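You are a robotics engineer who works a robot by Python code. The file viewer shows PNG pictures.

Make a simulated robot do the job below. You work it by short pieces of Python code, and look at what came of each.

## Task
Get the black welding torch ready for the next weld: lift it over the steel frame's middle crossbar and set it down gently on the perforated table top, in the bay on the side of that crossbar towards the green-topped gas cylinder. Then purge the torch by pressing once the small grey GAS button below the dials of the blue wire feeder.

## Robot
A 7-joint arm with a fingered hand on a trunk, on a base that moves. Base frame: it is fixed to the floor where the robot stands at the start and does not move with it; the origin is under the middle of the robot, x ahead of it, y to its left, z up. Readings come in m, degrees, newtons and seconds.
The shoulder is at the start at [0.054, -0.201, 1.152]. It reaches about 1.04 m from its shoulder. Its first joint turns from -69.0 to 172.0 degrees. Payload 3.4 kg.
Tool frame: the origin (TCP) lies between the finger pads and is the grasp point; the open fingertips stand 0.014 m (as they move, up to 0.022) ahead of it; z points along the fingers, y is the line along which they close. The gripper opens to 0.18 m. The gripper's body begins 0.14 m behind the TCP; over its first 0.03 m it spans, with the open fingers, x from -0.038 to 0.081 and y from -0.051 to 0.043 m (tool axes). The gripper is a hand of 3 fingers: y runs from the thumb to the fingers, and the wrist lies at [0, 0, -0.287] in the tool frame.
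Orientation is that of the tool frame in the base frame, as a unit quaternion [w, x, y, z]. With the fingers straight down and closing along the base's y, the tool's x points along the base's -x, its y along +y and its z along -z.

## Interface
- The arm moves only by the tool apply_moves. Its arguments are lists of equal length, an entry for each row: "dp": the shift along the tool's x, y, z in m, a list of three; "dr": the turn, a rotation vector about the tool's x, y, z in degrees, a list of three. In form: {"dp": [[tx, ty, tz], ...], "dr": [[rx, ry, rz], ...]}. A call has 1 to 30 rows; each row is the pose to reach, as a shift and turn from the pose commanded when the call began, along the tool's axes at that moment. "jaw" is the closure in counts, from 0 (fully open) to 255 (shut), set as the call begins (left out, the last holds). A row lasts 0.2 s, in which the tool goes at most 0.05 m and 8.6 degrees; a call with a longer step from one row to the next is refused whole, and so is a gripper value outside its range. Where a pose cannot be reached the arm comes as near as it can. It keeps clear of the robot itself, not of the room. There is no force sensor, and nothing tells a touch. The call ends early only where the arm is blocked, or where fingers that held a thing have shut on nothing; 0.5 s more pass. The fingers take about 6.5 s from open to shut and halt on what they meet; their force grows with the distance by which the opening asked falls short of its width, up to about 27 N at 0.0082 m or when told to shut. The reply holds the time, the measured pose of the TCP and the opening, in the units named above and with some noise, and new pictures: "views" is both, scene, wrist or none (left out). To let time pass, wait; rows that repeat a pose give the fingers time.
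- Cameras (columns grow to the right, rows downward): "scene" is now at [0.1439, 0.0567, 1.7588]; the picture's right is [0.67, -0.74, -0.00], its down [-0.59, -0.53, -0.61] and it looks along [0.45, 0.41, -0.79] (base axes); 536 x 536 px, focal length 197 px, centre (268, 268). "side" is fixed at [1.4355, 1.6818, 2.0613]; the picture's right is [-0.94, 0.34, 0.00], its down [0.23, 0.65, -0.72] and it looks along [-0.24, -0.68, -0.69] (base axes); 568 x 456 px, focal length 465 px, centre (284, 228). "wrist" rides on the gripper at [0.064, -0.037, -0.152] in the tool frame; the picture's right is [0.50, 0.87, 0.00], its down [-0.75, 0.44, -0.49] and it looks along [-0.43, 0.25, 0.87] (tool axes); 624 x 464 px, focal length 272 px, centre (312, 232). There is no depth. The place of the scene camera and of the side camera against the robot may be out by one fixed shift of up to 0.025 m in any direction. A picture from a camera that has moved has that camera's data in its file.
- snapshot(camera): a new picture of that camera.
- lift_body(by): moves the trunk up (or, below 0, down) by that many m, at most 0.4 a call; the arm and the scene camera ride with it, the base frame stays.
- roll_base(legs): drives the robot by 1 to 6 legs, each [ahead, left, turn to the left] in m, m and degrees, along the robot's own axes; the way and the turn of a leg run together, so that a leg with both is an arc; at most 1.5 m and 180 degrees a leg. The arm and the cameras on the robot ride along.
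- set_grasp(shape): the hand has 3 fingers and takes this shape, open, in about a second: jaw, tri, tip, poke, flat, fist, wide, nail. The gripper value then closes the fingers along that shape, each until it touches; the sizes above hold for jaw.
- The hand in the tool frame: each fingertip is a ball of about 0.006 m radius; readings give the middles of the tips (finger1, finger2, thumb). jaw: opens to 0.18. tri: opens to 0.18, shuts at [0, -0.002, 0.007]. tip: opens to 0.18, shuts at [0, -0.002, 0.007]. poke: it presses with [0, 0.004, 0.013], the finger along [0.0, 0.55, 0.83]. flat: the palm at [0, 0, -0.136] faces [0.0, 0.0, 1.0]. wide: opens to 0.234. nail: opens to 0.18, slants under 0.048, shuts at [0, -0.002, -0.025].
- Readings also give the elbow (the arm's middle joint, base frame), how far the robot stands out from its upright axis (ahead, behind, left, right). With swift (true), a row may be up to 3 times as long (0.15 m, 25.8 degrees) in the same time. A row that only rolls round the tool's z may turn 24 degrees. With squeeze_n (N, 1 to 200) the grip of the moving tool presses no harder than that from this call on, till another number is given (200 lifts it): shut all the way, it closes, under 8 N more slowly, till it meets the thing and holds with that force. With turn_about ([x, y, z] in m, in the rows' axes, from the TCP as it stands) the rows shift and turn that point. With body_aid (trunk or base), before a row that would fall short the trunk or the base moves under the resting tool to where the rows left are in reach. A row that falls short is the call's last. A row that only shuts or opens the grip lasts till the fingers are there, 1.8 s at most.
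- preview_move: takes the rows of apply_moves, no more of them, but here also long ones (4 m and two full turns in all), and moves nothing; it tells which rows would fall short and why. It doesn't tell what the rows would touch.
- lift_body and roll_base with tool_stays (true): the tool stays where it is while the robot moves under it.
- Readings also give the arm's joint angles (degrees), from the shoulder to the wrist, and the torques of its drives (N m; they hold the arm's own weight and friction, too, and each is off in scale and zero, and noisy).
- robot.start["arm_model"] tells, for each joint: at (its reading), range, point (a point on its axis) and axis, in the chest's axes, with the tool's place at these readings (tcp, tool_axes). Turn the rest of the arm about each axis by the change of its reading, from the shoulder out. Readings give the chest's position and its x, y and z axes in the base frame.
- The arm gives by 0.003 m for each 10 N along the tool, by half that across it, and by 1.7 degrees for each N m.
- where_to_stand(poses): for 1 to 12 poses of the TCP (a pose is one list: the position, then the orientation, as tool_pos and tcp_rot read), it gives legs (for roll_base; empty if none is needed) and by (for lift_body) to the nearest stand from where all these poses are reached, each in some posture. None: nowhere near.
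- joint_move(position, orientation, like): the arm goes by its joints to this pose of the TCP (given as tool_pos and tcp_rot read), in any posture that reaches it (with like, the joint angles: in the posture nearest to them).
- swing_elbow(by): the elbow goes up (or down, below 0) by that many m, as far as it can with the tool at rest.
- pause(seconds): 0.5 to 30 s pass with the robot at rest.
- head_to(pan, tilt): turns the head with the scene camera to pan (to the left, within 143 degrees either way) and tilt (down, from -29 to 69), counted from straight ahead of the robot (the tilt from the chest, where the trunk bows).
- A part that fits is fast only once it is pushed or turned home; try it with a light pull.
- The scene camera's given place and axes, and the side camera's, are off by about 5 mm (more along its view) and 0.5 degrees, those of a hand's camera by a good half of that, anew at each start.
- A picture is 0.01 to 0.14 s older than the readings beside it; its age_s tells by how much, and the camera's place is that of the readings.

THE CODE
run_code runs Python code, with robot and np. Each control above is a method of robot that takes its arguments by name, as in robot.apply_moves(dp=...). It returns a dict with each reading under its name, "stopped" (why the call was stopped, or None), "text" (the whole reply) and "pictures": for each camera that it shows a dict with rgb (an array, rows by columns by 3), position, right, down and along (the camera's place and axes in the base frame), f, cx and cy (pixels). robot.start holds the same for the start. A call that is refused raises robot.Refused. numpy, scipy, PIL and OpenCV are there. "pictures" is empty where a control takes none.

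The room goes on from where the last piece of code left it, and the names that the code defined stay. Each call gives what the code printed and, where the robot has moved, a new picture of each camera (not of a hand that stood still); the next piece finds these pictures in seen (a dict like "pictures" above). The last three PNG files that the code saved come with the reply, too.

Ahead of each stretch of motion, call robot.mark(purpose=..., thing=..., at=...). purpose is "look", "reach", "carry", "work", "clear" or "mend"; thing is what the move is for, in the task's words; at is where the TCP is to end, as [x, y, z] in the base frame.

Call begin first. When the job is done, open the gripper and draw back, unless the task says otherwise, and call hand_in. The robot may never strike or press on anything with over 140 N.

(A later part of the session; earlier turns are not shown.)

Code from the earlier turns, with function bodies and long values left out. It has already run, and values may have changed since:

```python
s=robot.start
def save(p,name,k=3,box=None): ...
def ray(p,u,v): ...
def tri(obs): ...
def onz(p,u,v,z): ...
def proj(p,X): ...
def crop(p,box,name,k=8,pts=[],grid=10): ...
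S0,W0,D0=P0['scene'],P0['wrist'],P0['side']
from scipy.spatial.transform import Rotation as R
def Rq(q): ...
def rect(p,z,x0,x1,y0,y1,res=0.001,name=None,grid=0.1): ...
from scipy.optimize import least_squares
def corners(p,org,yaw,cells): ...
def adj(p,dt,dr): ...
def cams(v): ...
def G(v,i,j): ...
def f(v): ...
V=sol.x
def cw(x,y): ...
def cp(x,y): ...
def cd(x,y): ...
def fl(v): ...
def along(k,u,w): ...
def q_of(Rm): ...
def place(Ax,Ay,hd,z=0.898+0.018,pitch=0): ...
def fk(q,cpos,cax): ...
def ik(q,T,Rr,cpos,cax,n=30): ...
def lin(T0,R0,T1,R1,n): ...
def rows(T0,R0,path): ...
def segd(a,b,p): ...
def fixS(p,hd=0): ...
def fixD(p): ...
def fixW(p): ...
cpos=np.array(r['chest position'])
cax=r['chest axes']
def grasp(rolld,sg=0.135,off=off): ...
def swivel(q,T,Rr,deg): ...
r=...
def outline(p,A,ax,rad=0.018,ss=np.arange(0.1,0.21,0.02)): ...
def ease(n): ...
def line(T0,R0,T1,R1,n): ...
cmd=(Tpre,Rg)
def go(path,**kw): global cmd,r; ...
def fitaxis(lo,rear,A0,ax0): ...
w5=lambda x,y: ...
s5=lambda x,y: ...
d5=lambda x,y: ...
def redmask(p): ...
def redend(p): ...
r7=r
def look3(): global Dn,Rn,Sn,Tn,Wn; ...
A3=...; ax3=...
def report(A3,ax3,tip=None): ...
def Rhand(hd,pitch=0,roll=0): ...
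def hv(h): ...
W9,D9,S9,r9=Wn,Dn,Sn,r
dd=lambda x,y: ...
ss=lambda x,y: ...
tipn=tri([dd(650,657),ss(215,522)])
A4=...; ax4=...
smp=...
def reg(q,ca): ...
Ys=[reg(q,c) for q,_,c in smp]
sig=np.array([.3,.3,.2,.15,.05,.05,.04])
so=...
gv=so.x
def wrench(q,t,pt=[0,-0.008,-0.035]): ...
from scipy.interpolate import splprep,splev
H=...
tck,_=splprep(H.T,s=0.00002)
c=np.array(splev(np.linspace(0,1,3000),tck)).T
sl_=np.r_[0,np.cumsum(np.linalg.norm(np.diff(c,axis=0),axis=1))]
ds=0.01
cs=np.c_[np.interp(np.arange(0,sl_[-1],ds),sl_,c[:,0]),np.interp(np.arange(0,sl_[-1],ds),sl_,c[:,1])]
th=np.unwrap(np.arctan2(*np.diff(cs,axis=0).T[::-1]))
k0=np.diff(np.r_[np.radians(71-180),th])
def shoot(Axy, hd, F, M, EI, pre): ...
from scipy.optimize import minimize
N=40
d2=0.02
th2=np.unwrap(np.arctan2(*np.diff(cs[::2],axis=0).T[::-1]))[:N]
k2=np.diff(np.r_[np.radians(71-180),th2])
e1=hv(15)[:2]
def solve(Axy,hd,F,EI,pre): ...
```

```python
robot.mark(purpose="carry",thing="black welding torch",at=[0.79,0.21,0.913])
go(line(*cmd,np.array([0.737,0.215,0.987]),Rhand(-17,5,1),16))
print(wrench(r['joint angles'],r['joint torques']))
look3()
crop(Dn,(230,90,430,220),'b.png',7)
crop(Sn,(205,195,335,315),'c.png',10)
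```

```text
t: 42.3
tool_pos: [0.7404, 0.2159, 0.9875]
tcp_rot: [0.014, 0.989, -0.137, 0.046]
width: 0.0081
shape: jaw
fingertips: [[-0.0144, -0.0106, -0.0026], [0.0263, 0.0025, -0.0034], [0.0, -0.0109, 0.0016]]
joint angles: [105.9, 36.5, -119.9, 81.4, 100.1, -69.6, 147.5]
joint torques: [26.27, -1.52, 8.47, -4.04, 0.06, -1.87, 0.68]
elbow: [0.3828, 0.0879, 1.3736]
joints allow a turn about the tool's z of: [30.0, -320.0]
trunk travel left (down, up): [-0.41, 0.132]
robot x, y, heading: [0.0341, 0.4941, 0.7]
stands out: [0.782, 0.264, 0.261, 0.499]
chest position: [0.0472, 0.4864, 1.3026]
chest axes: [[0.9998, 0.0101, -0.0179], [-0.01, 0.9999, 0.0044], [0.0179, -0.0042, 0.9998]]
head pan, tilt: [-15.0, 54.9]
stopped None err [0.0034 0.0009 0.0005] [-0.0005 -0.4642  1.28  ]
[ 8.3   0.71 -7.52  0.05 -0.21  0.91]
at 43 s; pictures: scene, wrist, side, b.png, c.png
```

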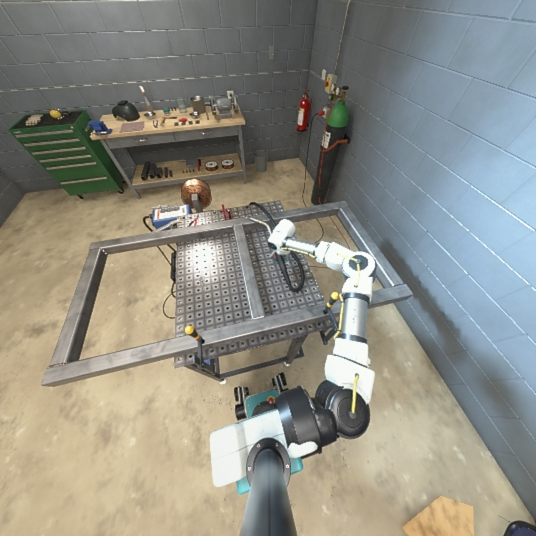

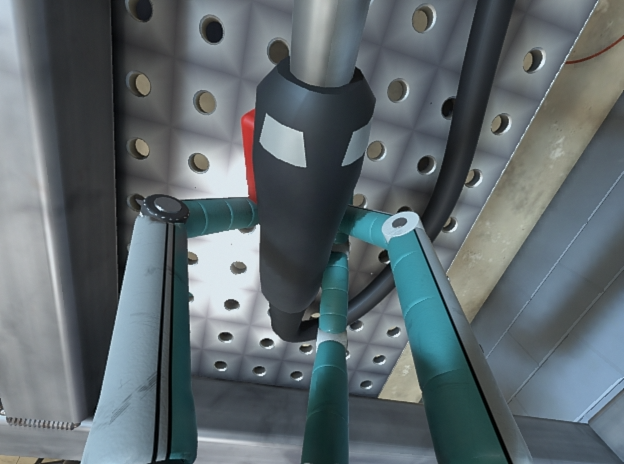

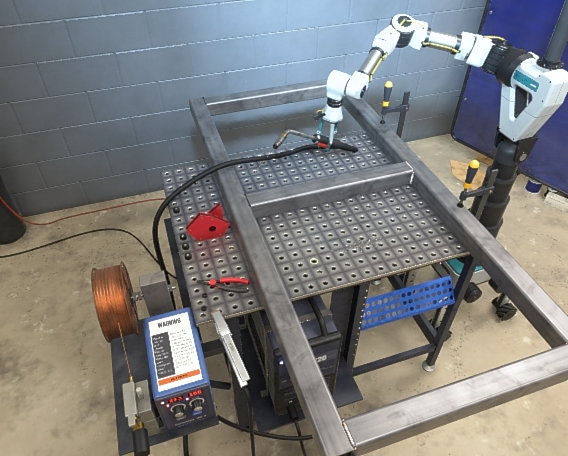

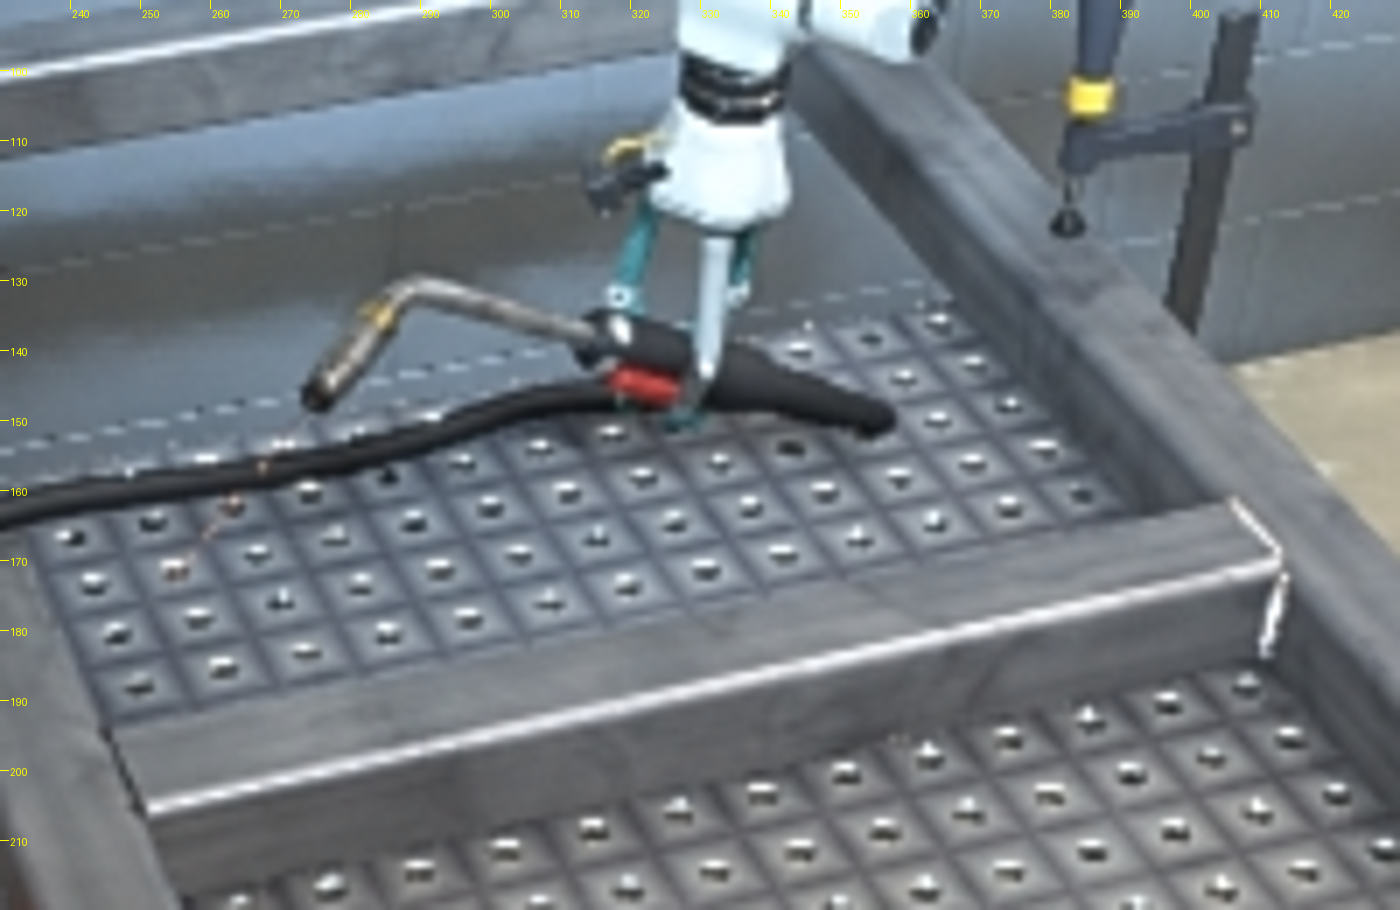

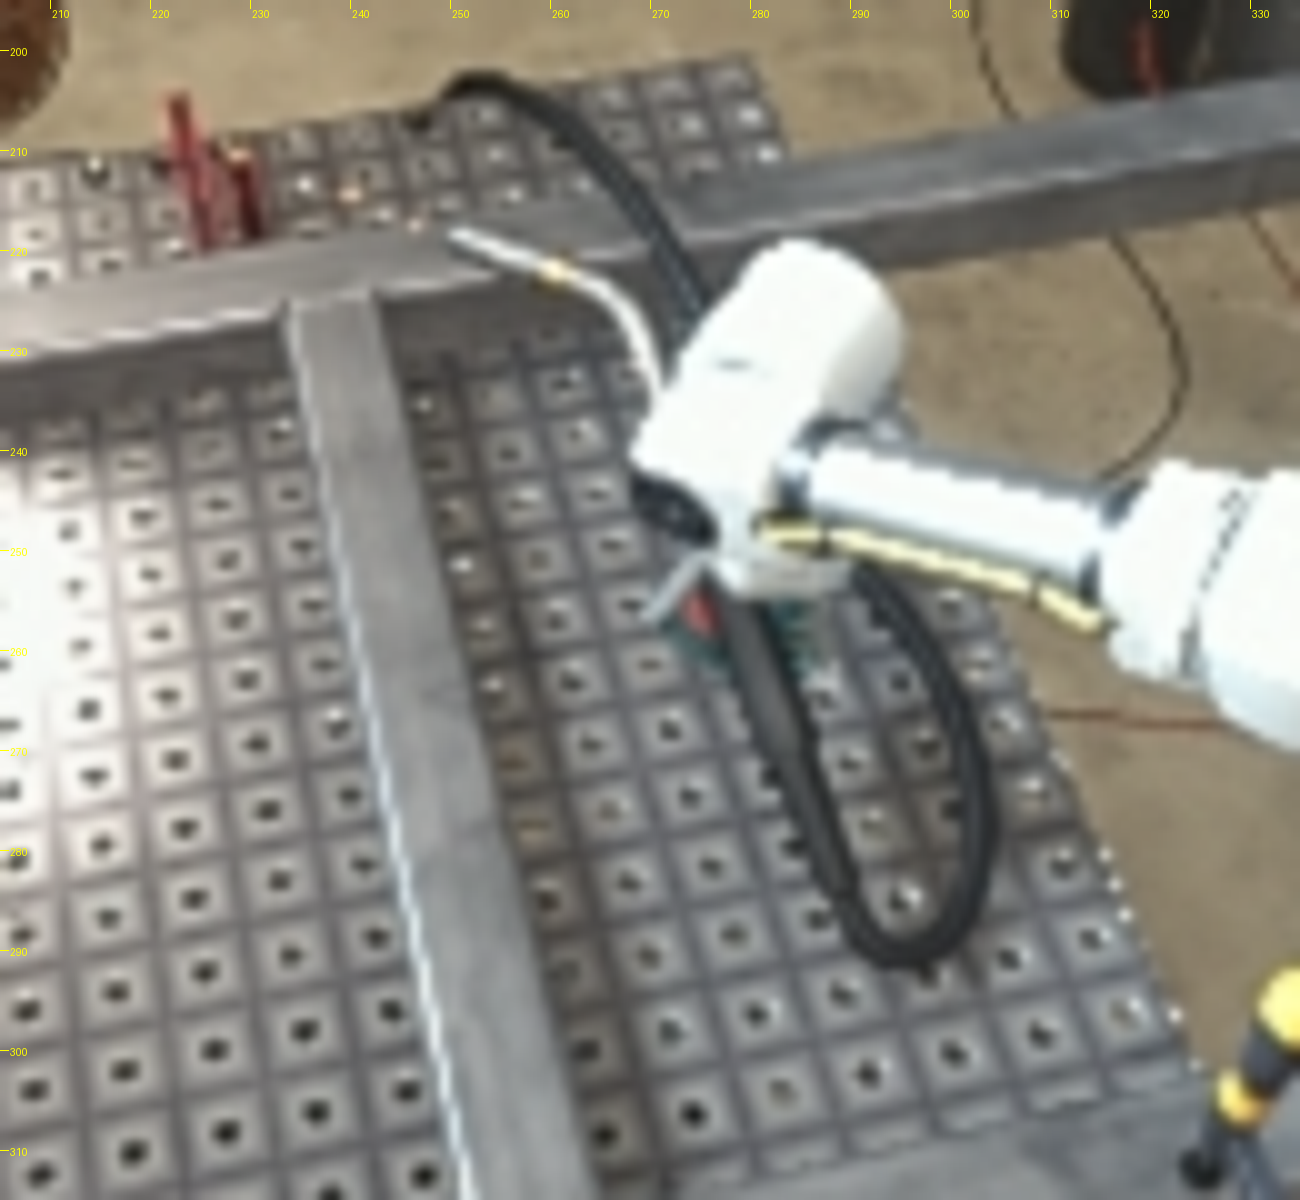

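```python
W10,D10,S10,r10=Wn,Dn,Sn,r
dd=lambda x,y:(Dn,230+x/7,90+y/7); ss=lambda x,y:(Sn,205+x/10,195+y/10)
tipn=tri([dd(315,398),ss(452,233)]);print(tipn,tri([dd(170,575),ss(238,153)]))
A5,ax5=fitaxis([(Wn,332,0),(Wn,323,75),(Wn,305,200),(Wn,290,305),ss(650,370),ss(770,700),dd(570,330),dd(450,295),dd(760,378)],[(*ss(845,890),0)],np.array([0.6,0.2,0.97]),np.array([0.94,0.05,0.33]))
report(A5,ax5,tipn[0])
```

```text
(array([0.9995, 0.3339, 1.1242]), array([0.0003, 0.0003])) (array([1.1111, 0.4434, 1.1163]), array([0.0005, 0.0005]))
[0.6151 0.2059 0.9549] [ 8.3053 29.0941] [-0.63  0.78  0.16 -0.24 -0.32 -0.57 -0.21  0.18  0.2   0.15 -0.06]
s 0.12542686615221355 axis in tool [-0.015  -0.0006 -0.03  ] [ 0.8406 -0.3497 -0.4137]
tip [ 0.4308  0.0711 -0.046 ]
at 43 s; pictures: none, as the robot has not moved
```

```python
Ta=cmd[0].copy();Te=np.array([0.80,0.205,0.9125])
path=[]
n=11
for k in range(1,n+1):
    t=k/n;a=1-(1-t)**2;b=3*t*t-2*t**3
    path.append((Ta+(Te-Ta)*[a,a,b],Rhand(-17,5+t,1-t)))
robot.mark(purpose="carry",thing="black welding torch",at=Te.tolist())
go(path,views='both')
print(wrench(r['joint angles'],r['joint torques']))
Wn=fixW(r['pictures']['wrist']);Sn=fixS(r['pictures']['scene']);Dn=fixD(r['pictures']['side'] if 'side' in r['pictures'] else robot.snapshot(camera='side')['pictures']['side'])
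Tn=np.array(r['tool_pos']);Rn=Rq(r['tcp_rot'])
crop(Dn,(230,90,430,220),'b.png',7)
crop(Sn,(205,195,335,315),'c.png',10)
```

```text
t: 46.2
tool_pos: [0.802, 0.205, 0.9134]
tcp_rot: [0.013, 0.989, -0.143, 0.042]
width: 0.0078
shape: jaw
fingertips: [[-0.0199, -0.0168, -0.0059], [0.0212, -0.0023, -0.0023], [0.0, -0.0109, 0.0016]]
joint angles: [93.3, 25.3, -116.6, 54.4, 102.8, -67.8, 134.3]
joint torques: [30.36, 0.14, 6.73, -5.07, -1.06, -0.46, 0.38]
elbow: [0.4245, 0.1613, 1.3064]
joints allow a turn about the tool's z of: [40.0, -300.0]
trunk travel left (down, up): [-0.41, 0.132]
robot x, y, heading: [0.0341, 0.4941, 0.7]
stands out: [0.845, 0.264, 0.261, 0.427]
chest position: [0.0471, 0.4868, 1.3028]
chest axes: [[0.9998, 0.0101, -0.0177], [-0.01, 0.9999, 0.0041], [0.0177, -0.004, 0.9998]]
head pan, tilt: [-15.0, 54.9]
stopped None err [0.002  0.     0.0009] [-0.4567  1.2055  0.5041]
[ 2.89  0.11 -6.21  0.07  0.17  0.53]
at 46 s; pictures: scene, wrist, side, b.png, c.png
```

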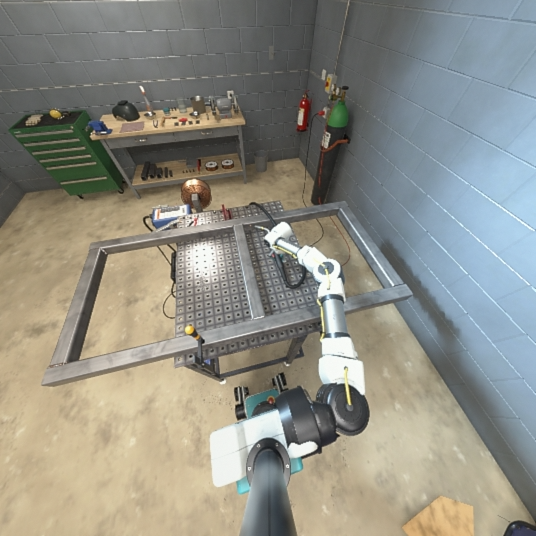

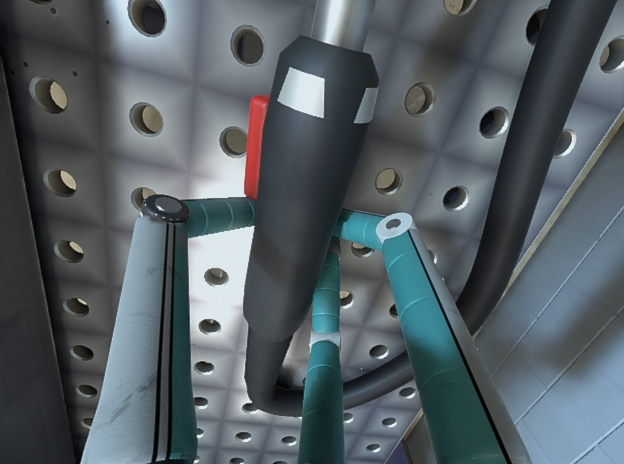

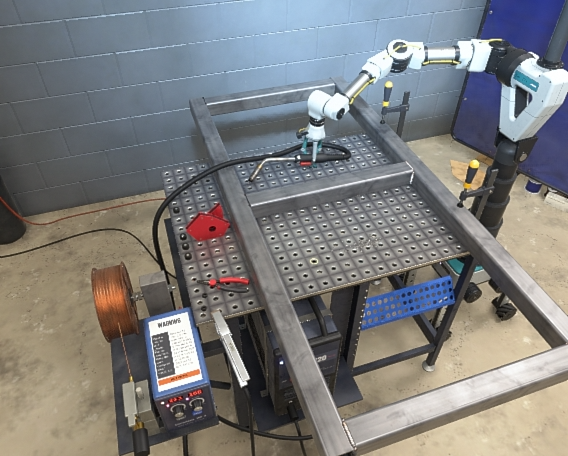

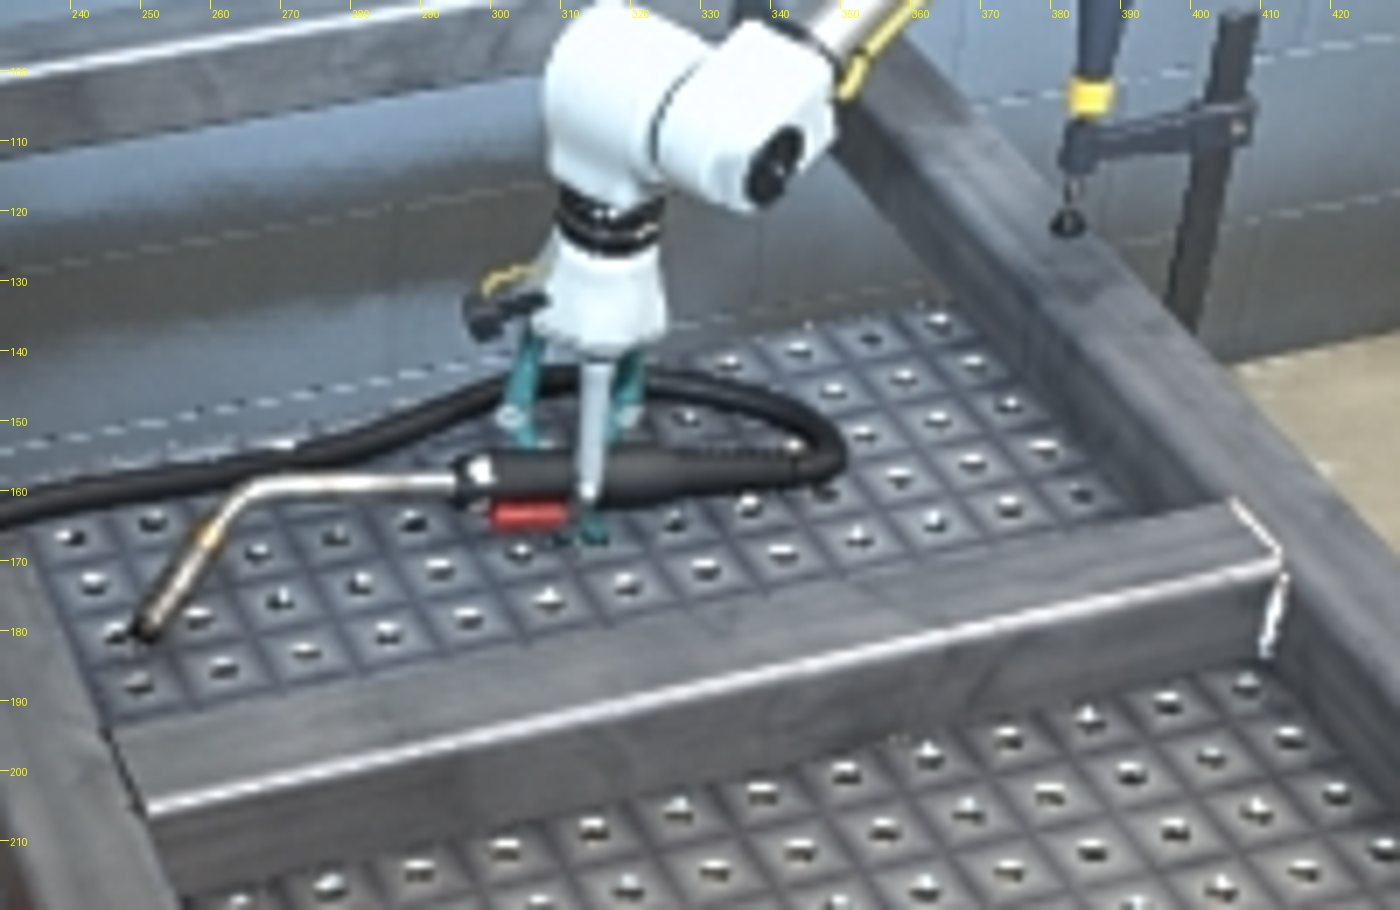

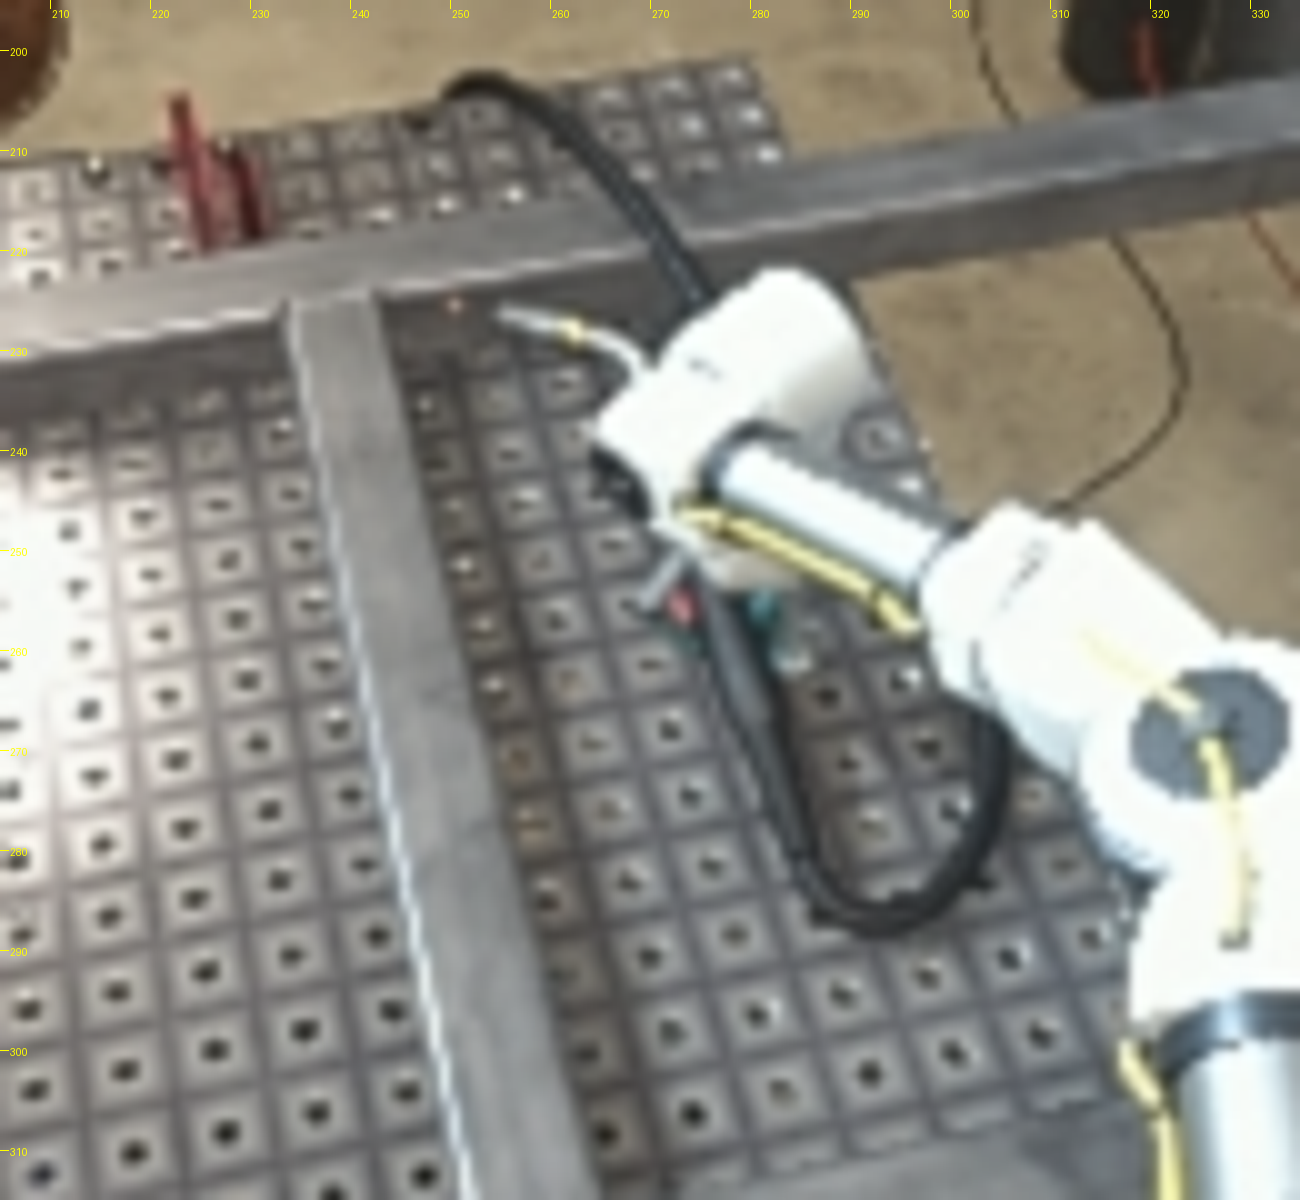

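```python
W11,D11,S11,r11=Wn,Dn,Sn,r
tipn=tri([dd(145,628),ss(495,312)]);print(tipn)
A6,ax6=fitaxis([(Wn,347,0),(Wn,337,45),(Wn,300,180),(Wn,272,330),ss(745,700),ss(790,820),dd(440,483),dd(290,483),dd(660,477)],[(*ss(808,875),0),(*dd(800,465),0)],np.array([0.66,0.2,0.92]),np.array([0.98,0.0,0.2]))
report(A6,ax6,tipn[0])
```

```text
(array([1.0873, 0.2988, 0.9733]), array([0.0002, 0.0002]))
[0.6489 0.2142 0.9205] [ 1.0563 11.8247] [ 0.85  1.27 -4.3   2.29 -0.77 -0.22 -0.31  0.38 -0.46  0.17 -0.19  0.13  0.62]
s 0.1482426183014961 axis in tool [-0.0078 -0.0085 -0.0384] [ 0.9479 -0.2922 -0.1272]
tip [ 0.4414  0.0765 -0.0385]
at 46 s; pictures: none, as the robot has not moved
```

```python
Ta,Ra=cmd;Tb=Ta+[0,-0.02,-0.0005]
path=line(Ta,Ra,Tb,Ra,5)+[(Tb,Ra)]*6+line(Tb,Ra,Tb+[0,0,0.002],Rhand(-9,5,0),4)
robot.mark(purpose="carry",thing="black welding torch",at=Tb.round(3).tolist())
go(path,jaw=140)
print(wrench(r['joint angles'],r['joint torques']))
look3()
crop(Dn,(230,90,430,220),'b.png',7)
crop(Sn,(205,195,335,315),'c.png',10)
```

```text
t: 49.8
tool_pos: [0.8001, 0.1856, 0.9168]
tcp_rot: [0.002, 0.996, -0.082, 0.041]
width: 0.0805
shape: jaw
fingertips: [[0.0409, 0.0246, 0.0068], [-0.0366, 0.0221, 0.0059], [0.0004, -0.0477, 0.0066]]
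joint angles: [92.7, 26.7, -115.4, 52.1, 104.1, -68.1, 123.3]
joint torques: [24.57, -0.3, 5.07, -3.66, -1.05, 0.78, -0.13]
elbow: [0.4202, 0.1503, 1.3064]
joints allow a turn about the tool's z of: [50.0, -290.0]
trunk travel left (down, up): [-0.41, 0.132]
robot x, y, heading: [0.034, 0.4941, 0.7]
stands out: [0.839, 0.264, 0.262, 0.432]
chest position: [0.043, 0.4878, 1.3038]
chest axes: [[0.9998, 0.01, -0.0147], [-0.01, 0.9999, 0.0031], [0.0148, -0.003, 0.9999]]
head pan, tilt: [-15.0, 54.9]
stopped None err [0.0001 0.0006 0.0028] [ 0.2026  0.2695 -0.4062]
[-2.28  0.01  4.47  0.    0.35 -0.02]
at 50 s; pictures: scene, wrist, side, b.png, c.png
```

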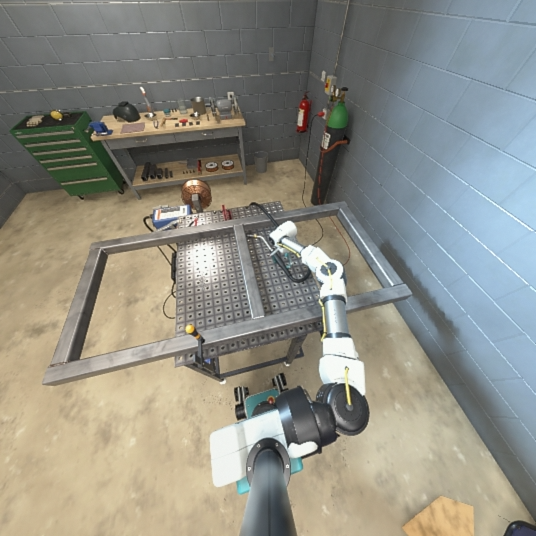

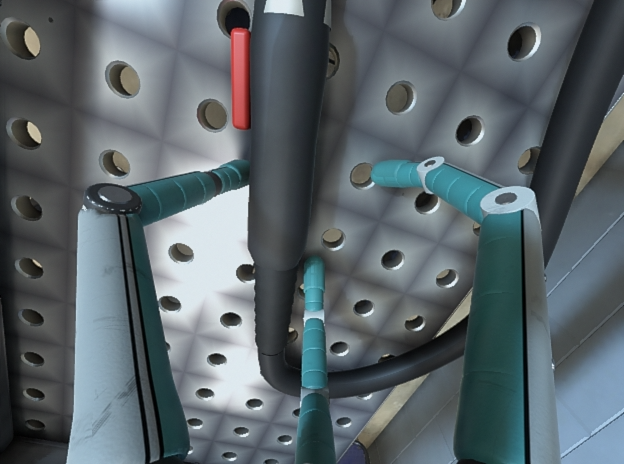

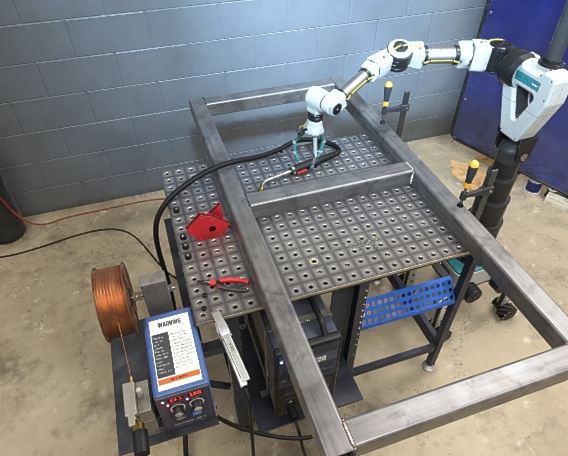

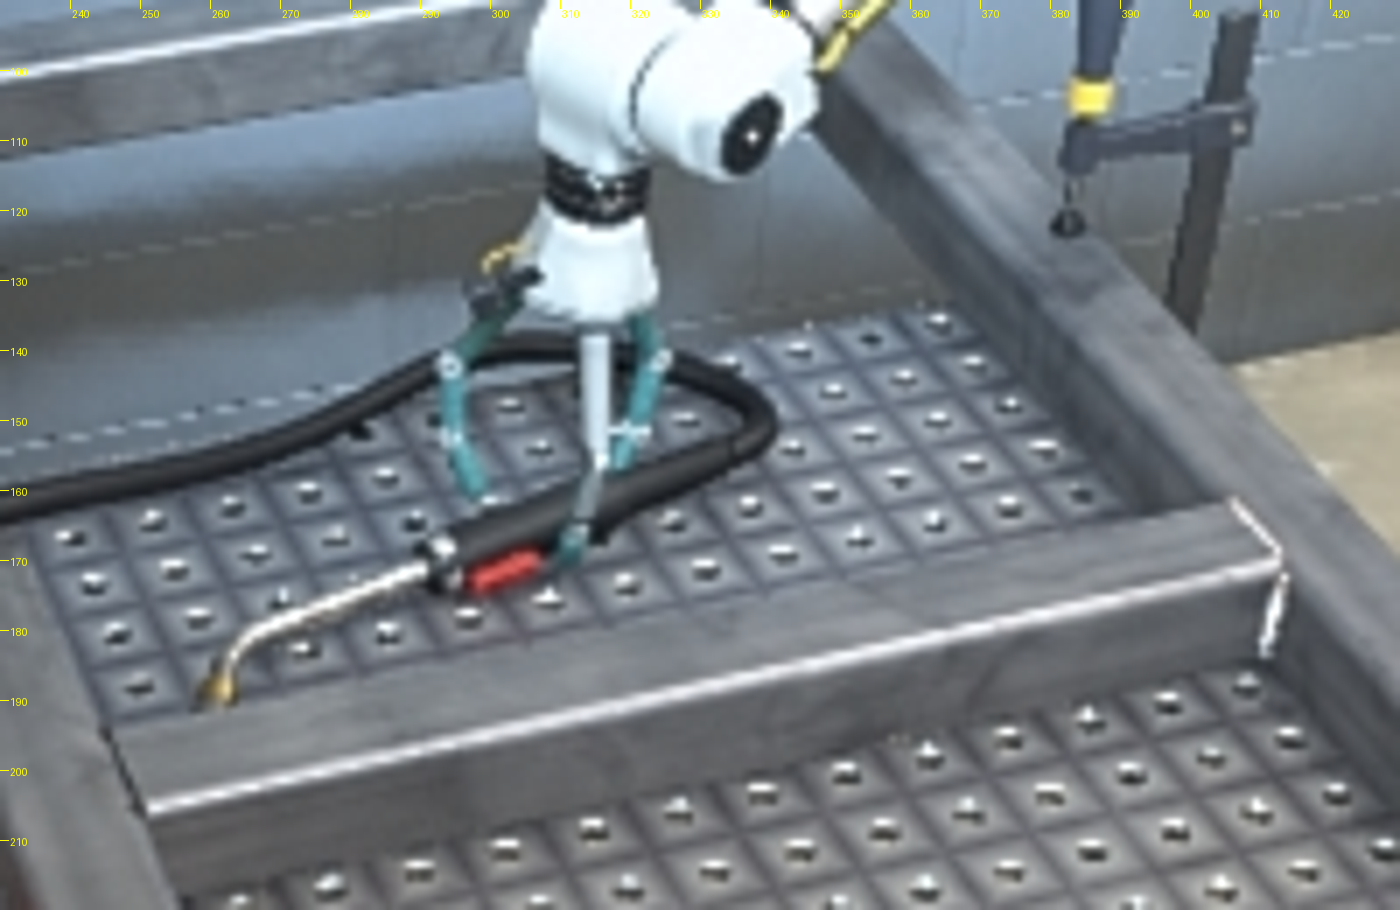

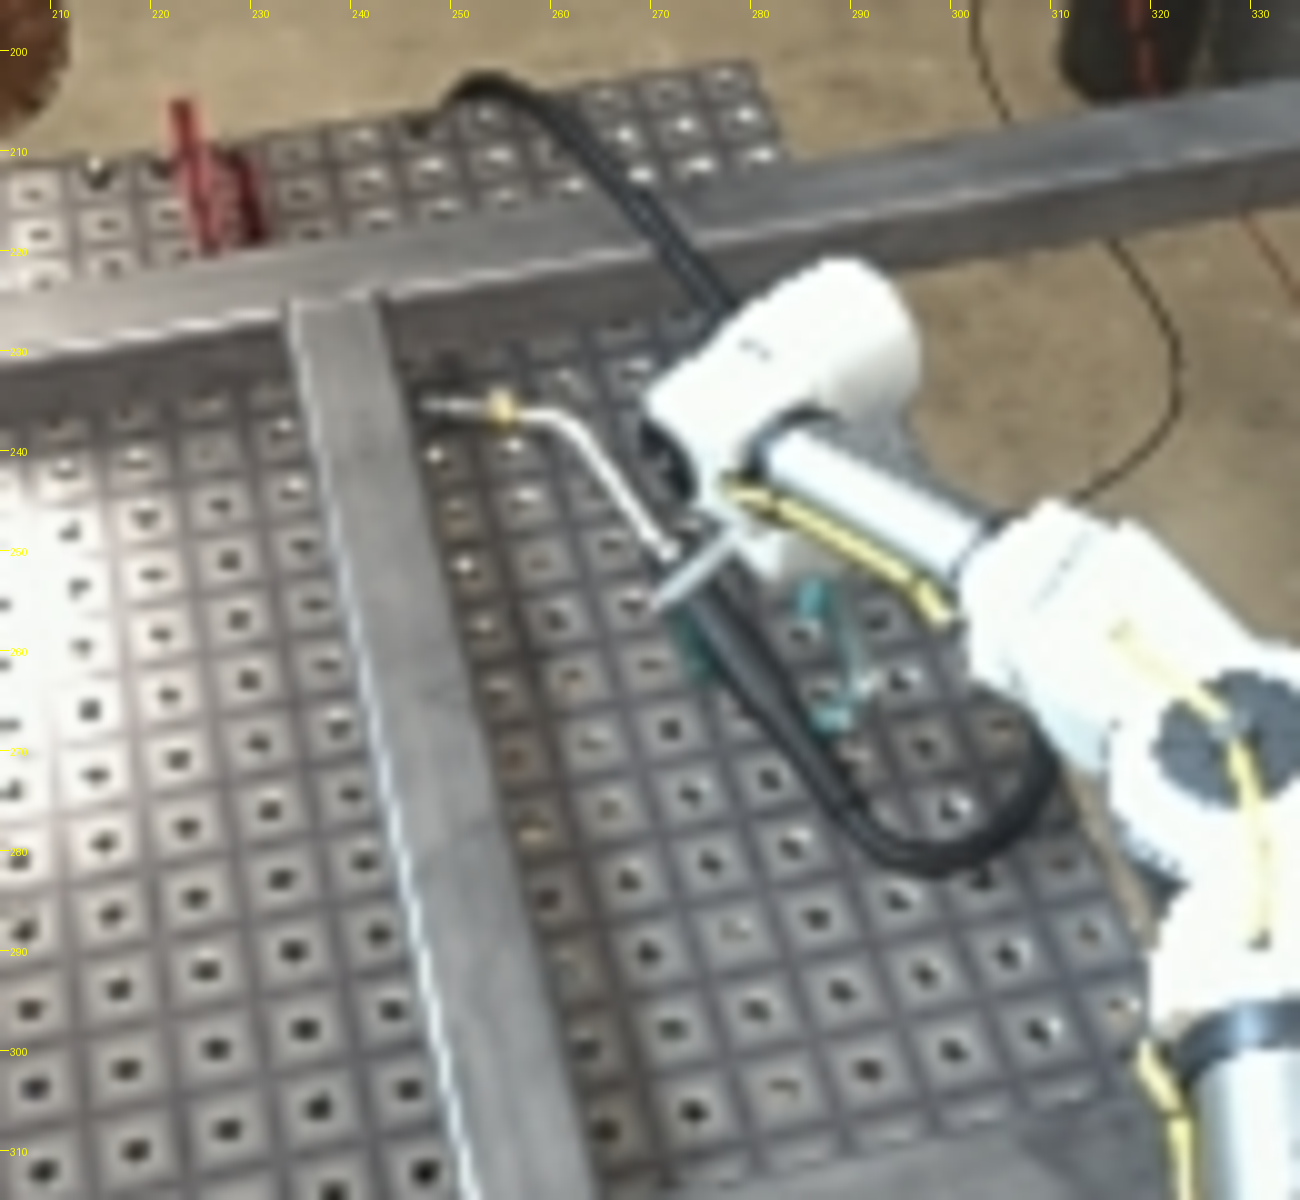

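```python
W12,D12,S12,r12=Wn,Dn,Sn,r
print('ring',tri([dd(218,688),ss(502,407)]),'tip',onz(*ss(418,403),0.915))
A7,ax7=fitaxis([(Wn,292,0),(Wn,288,100),(Wn,281,200),(Wn,276,268),ss(600,455),ss(660,545),ss(760,690),dd(400,578),dd(280,625),dd(660,473)],[(*ss(848,805),0),(*dd(730,447),0),(Wn,272,352,0)],np.array([0.68,0.16,0.92]),np.array([0.94,0.3,0.0]))
report(A7,ax7)
for f_ in r['fingertips']:
    X=Tn+Rn.apply(f_)-A7;print((X@ax7).round(3),np.cross(ax7,X)[2].round(4),(X+A7)[2].round(4))
rect(Sn,0.912,0.55,1.25,-0.05,0.55,res=0.0006,name='a.png')
crop(Sn,(232,220,276,256),'b.png',24,[G(V,i,j) for i in range(10,16) for j in range(3,10)]+[G(V,i,6.4) for i in range(10,16)])
```

```text
ring (array([1.0486, 0.3055, 0.9255]), array([0.0006, 0.0006])) tip [1.0765 0.3593 0.915 ]
[0.6809 0.1753 0.9209] [14.5481  0.17  ] [-0.8   1.2   0.2  -0.72  0.57  0.05 -0.52 -0.18  0.03 -0.22  0.78  0.59 -0.5  -0.36 -0.31 -0.11]
s 0.1179594780756196 axis in tool [-0.0077 -0.0183 -0.005 ] [ 0.9109 -0.406   0.0731]
0.146 -0.0592 0.9133
0.076 -0.0255 0.9079
0.138 0.0232 0.9104
at 50 s; pictures: a.png, b.png
```

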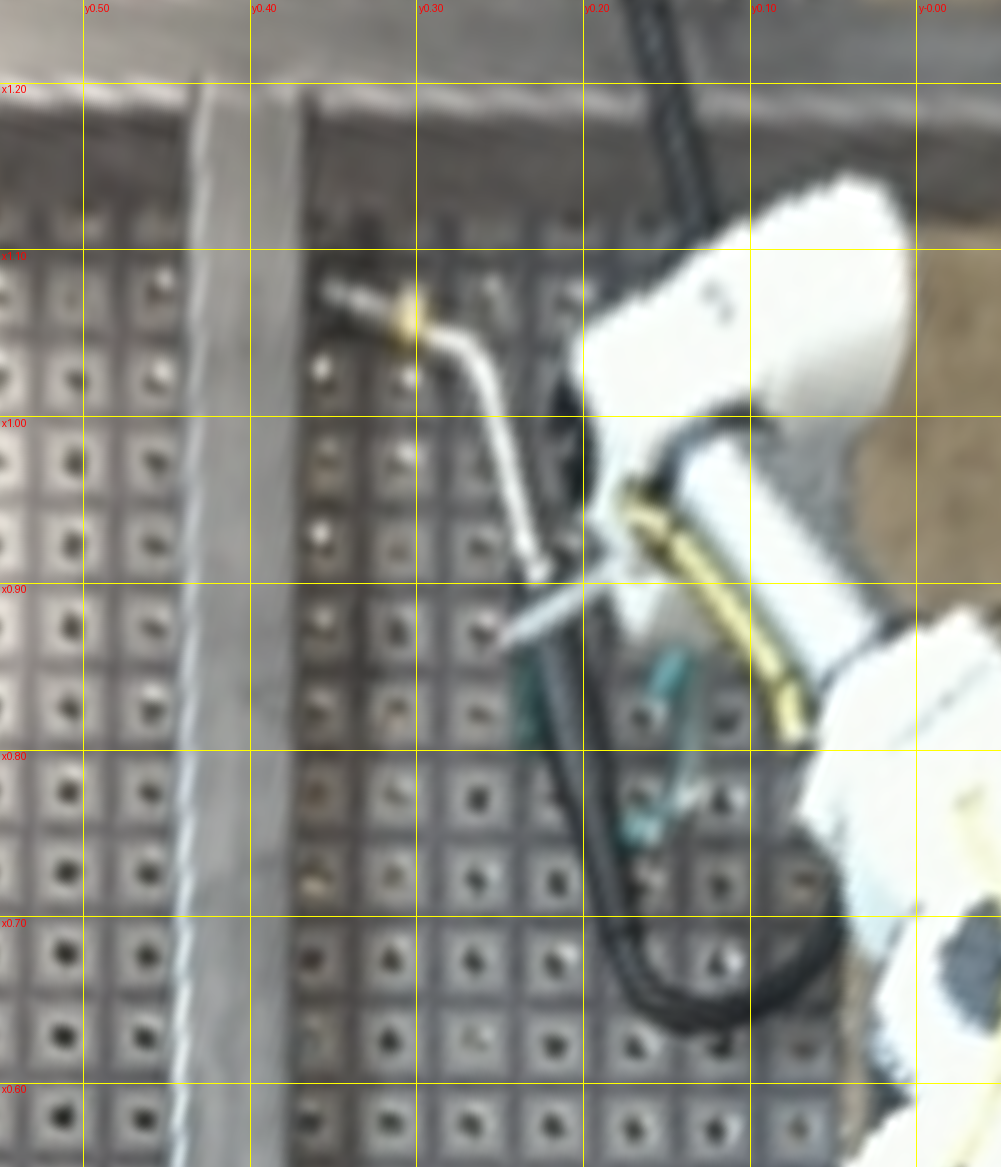

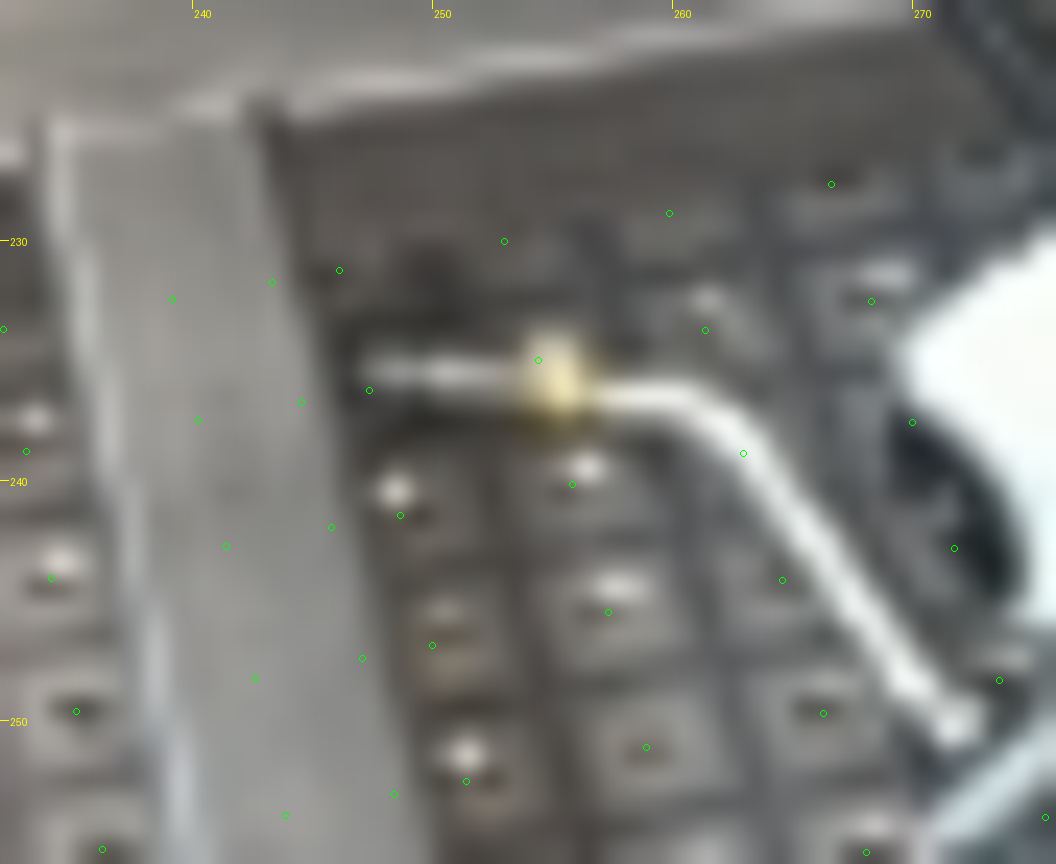

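```python
Ta,Ra=cmd;pv=A7+0.04*ax7
path=[(Ta+[0,0,0.007],Ra)]
for t in ease(8):
    Rz=R.from_euler('z',-11*t,degrees=True)
    path.append((pv+Rz.apply(Ta-pv)+[0,0,0.010]-0.004*t*ax7,Rz*Ra))
robot.mark(purpose="mend",thing="black welding torch",at=path[-1][0].round(3).tolist())
go(path)
print(wrench(r['joint angles'],r['joint torques']))
look3()
crop(Dn,(230,90,430,220),'b.png',7)
rect(Sn,0.915,0.55,1.25,-0.05,0.55,res=0.0006,name='a.png');
```

```text
t: 52.3
tool_pos: [0.7948, 0.169, 0.9231]
tcp_rot: [0.006, 0.985, -0.167, 0.042]
width: 0.0832
shape: jaw
fingertips: [[0.0409, 0.0246, 0.0068], [-0.0373, 0.0253, 0.0077], [0.0001, -0.0504, 0.0082]]
joint angles: [94.1, 28.9, -116.1, 55.1, 103.2, -68.4, 134.0]
joint torques: [26.18, 2.13, 5.06, -6.14, -1.45, -0.86, 0.27]
elbow: [0.4161, 0.1349, 1.3104]
joints allow a turn about the tool's z of: [40.0, -300.0]
trunk travel left (down, up): [-0.41, 0.132]
robot x, y, heading: [0.0341, 0.4942, 0.7]
stands out: [0.839, 0.264, 0.262, 0.447]
chest position: [0.0451, 0.4886, 1.3047]
chest axes: [[0.9998, 0.0101, -0.016], [-0.01, 0.9999, 0.0033], [0.016, -0.0032, 0.9999]]
head pan, tilt: [-15.0, 54.9]
stopped None err [ 0.0002  0.0003 -0.0009] [0.1656 0.0878 0.7603]
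[ 1.87  3.78 -1.5  -0.03 -0.03  0.42]
at 52 s; pictures: scene, wrist, side, b.png, a.png
```

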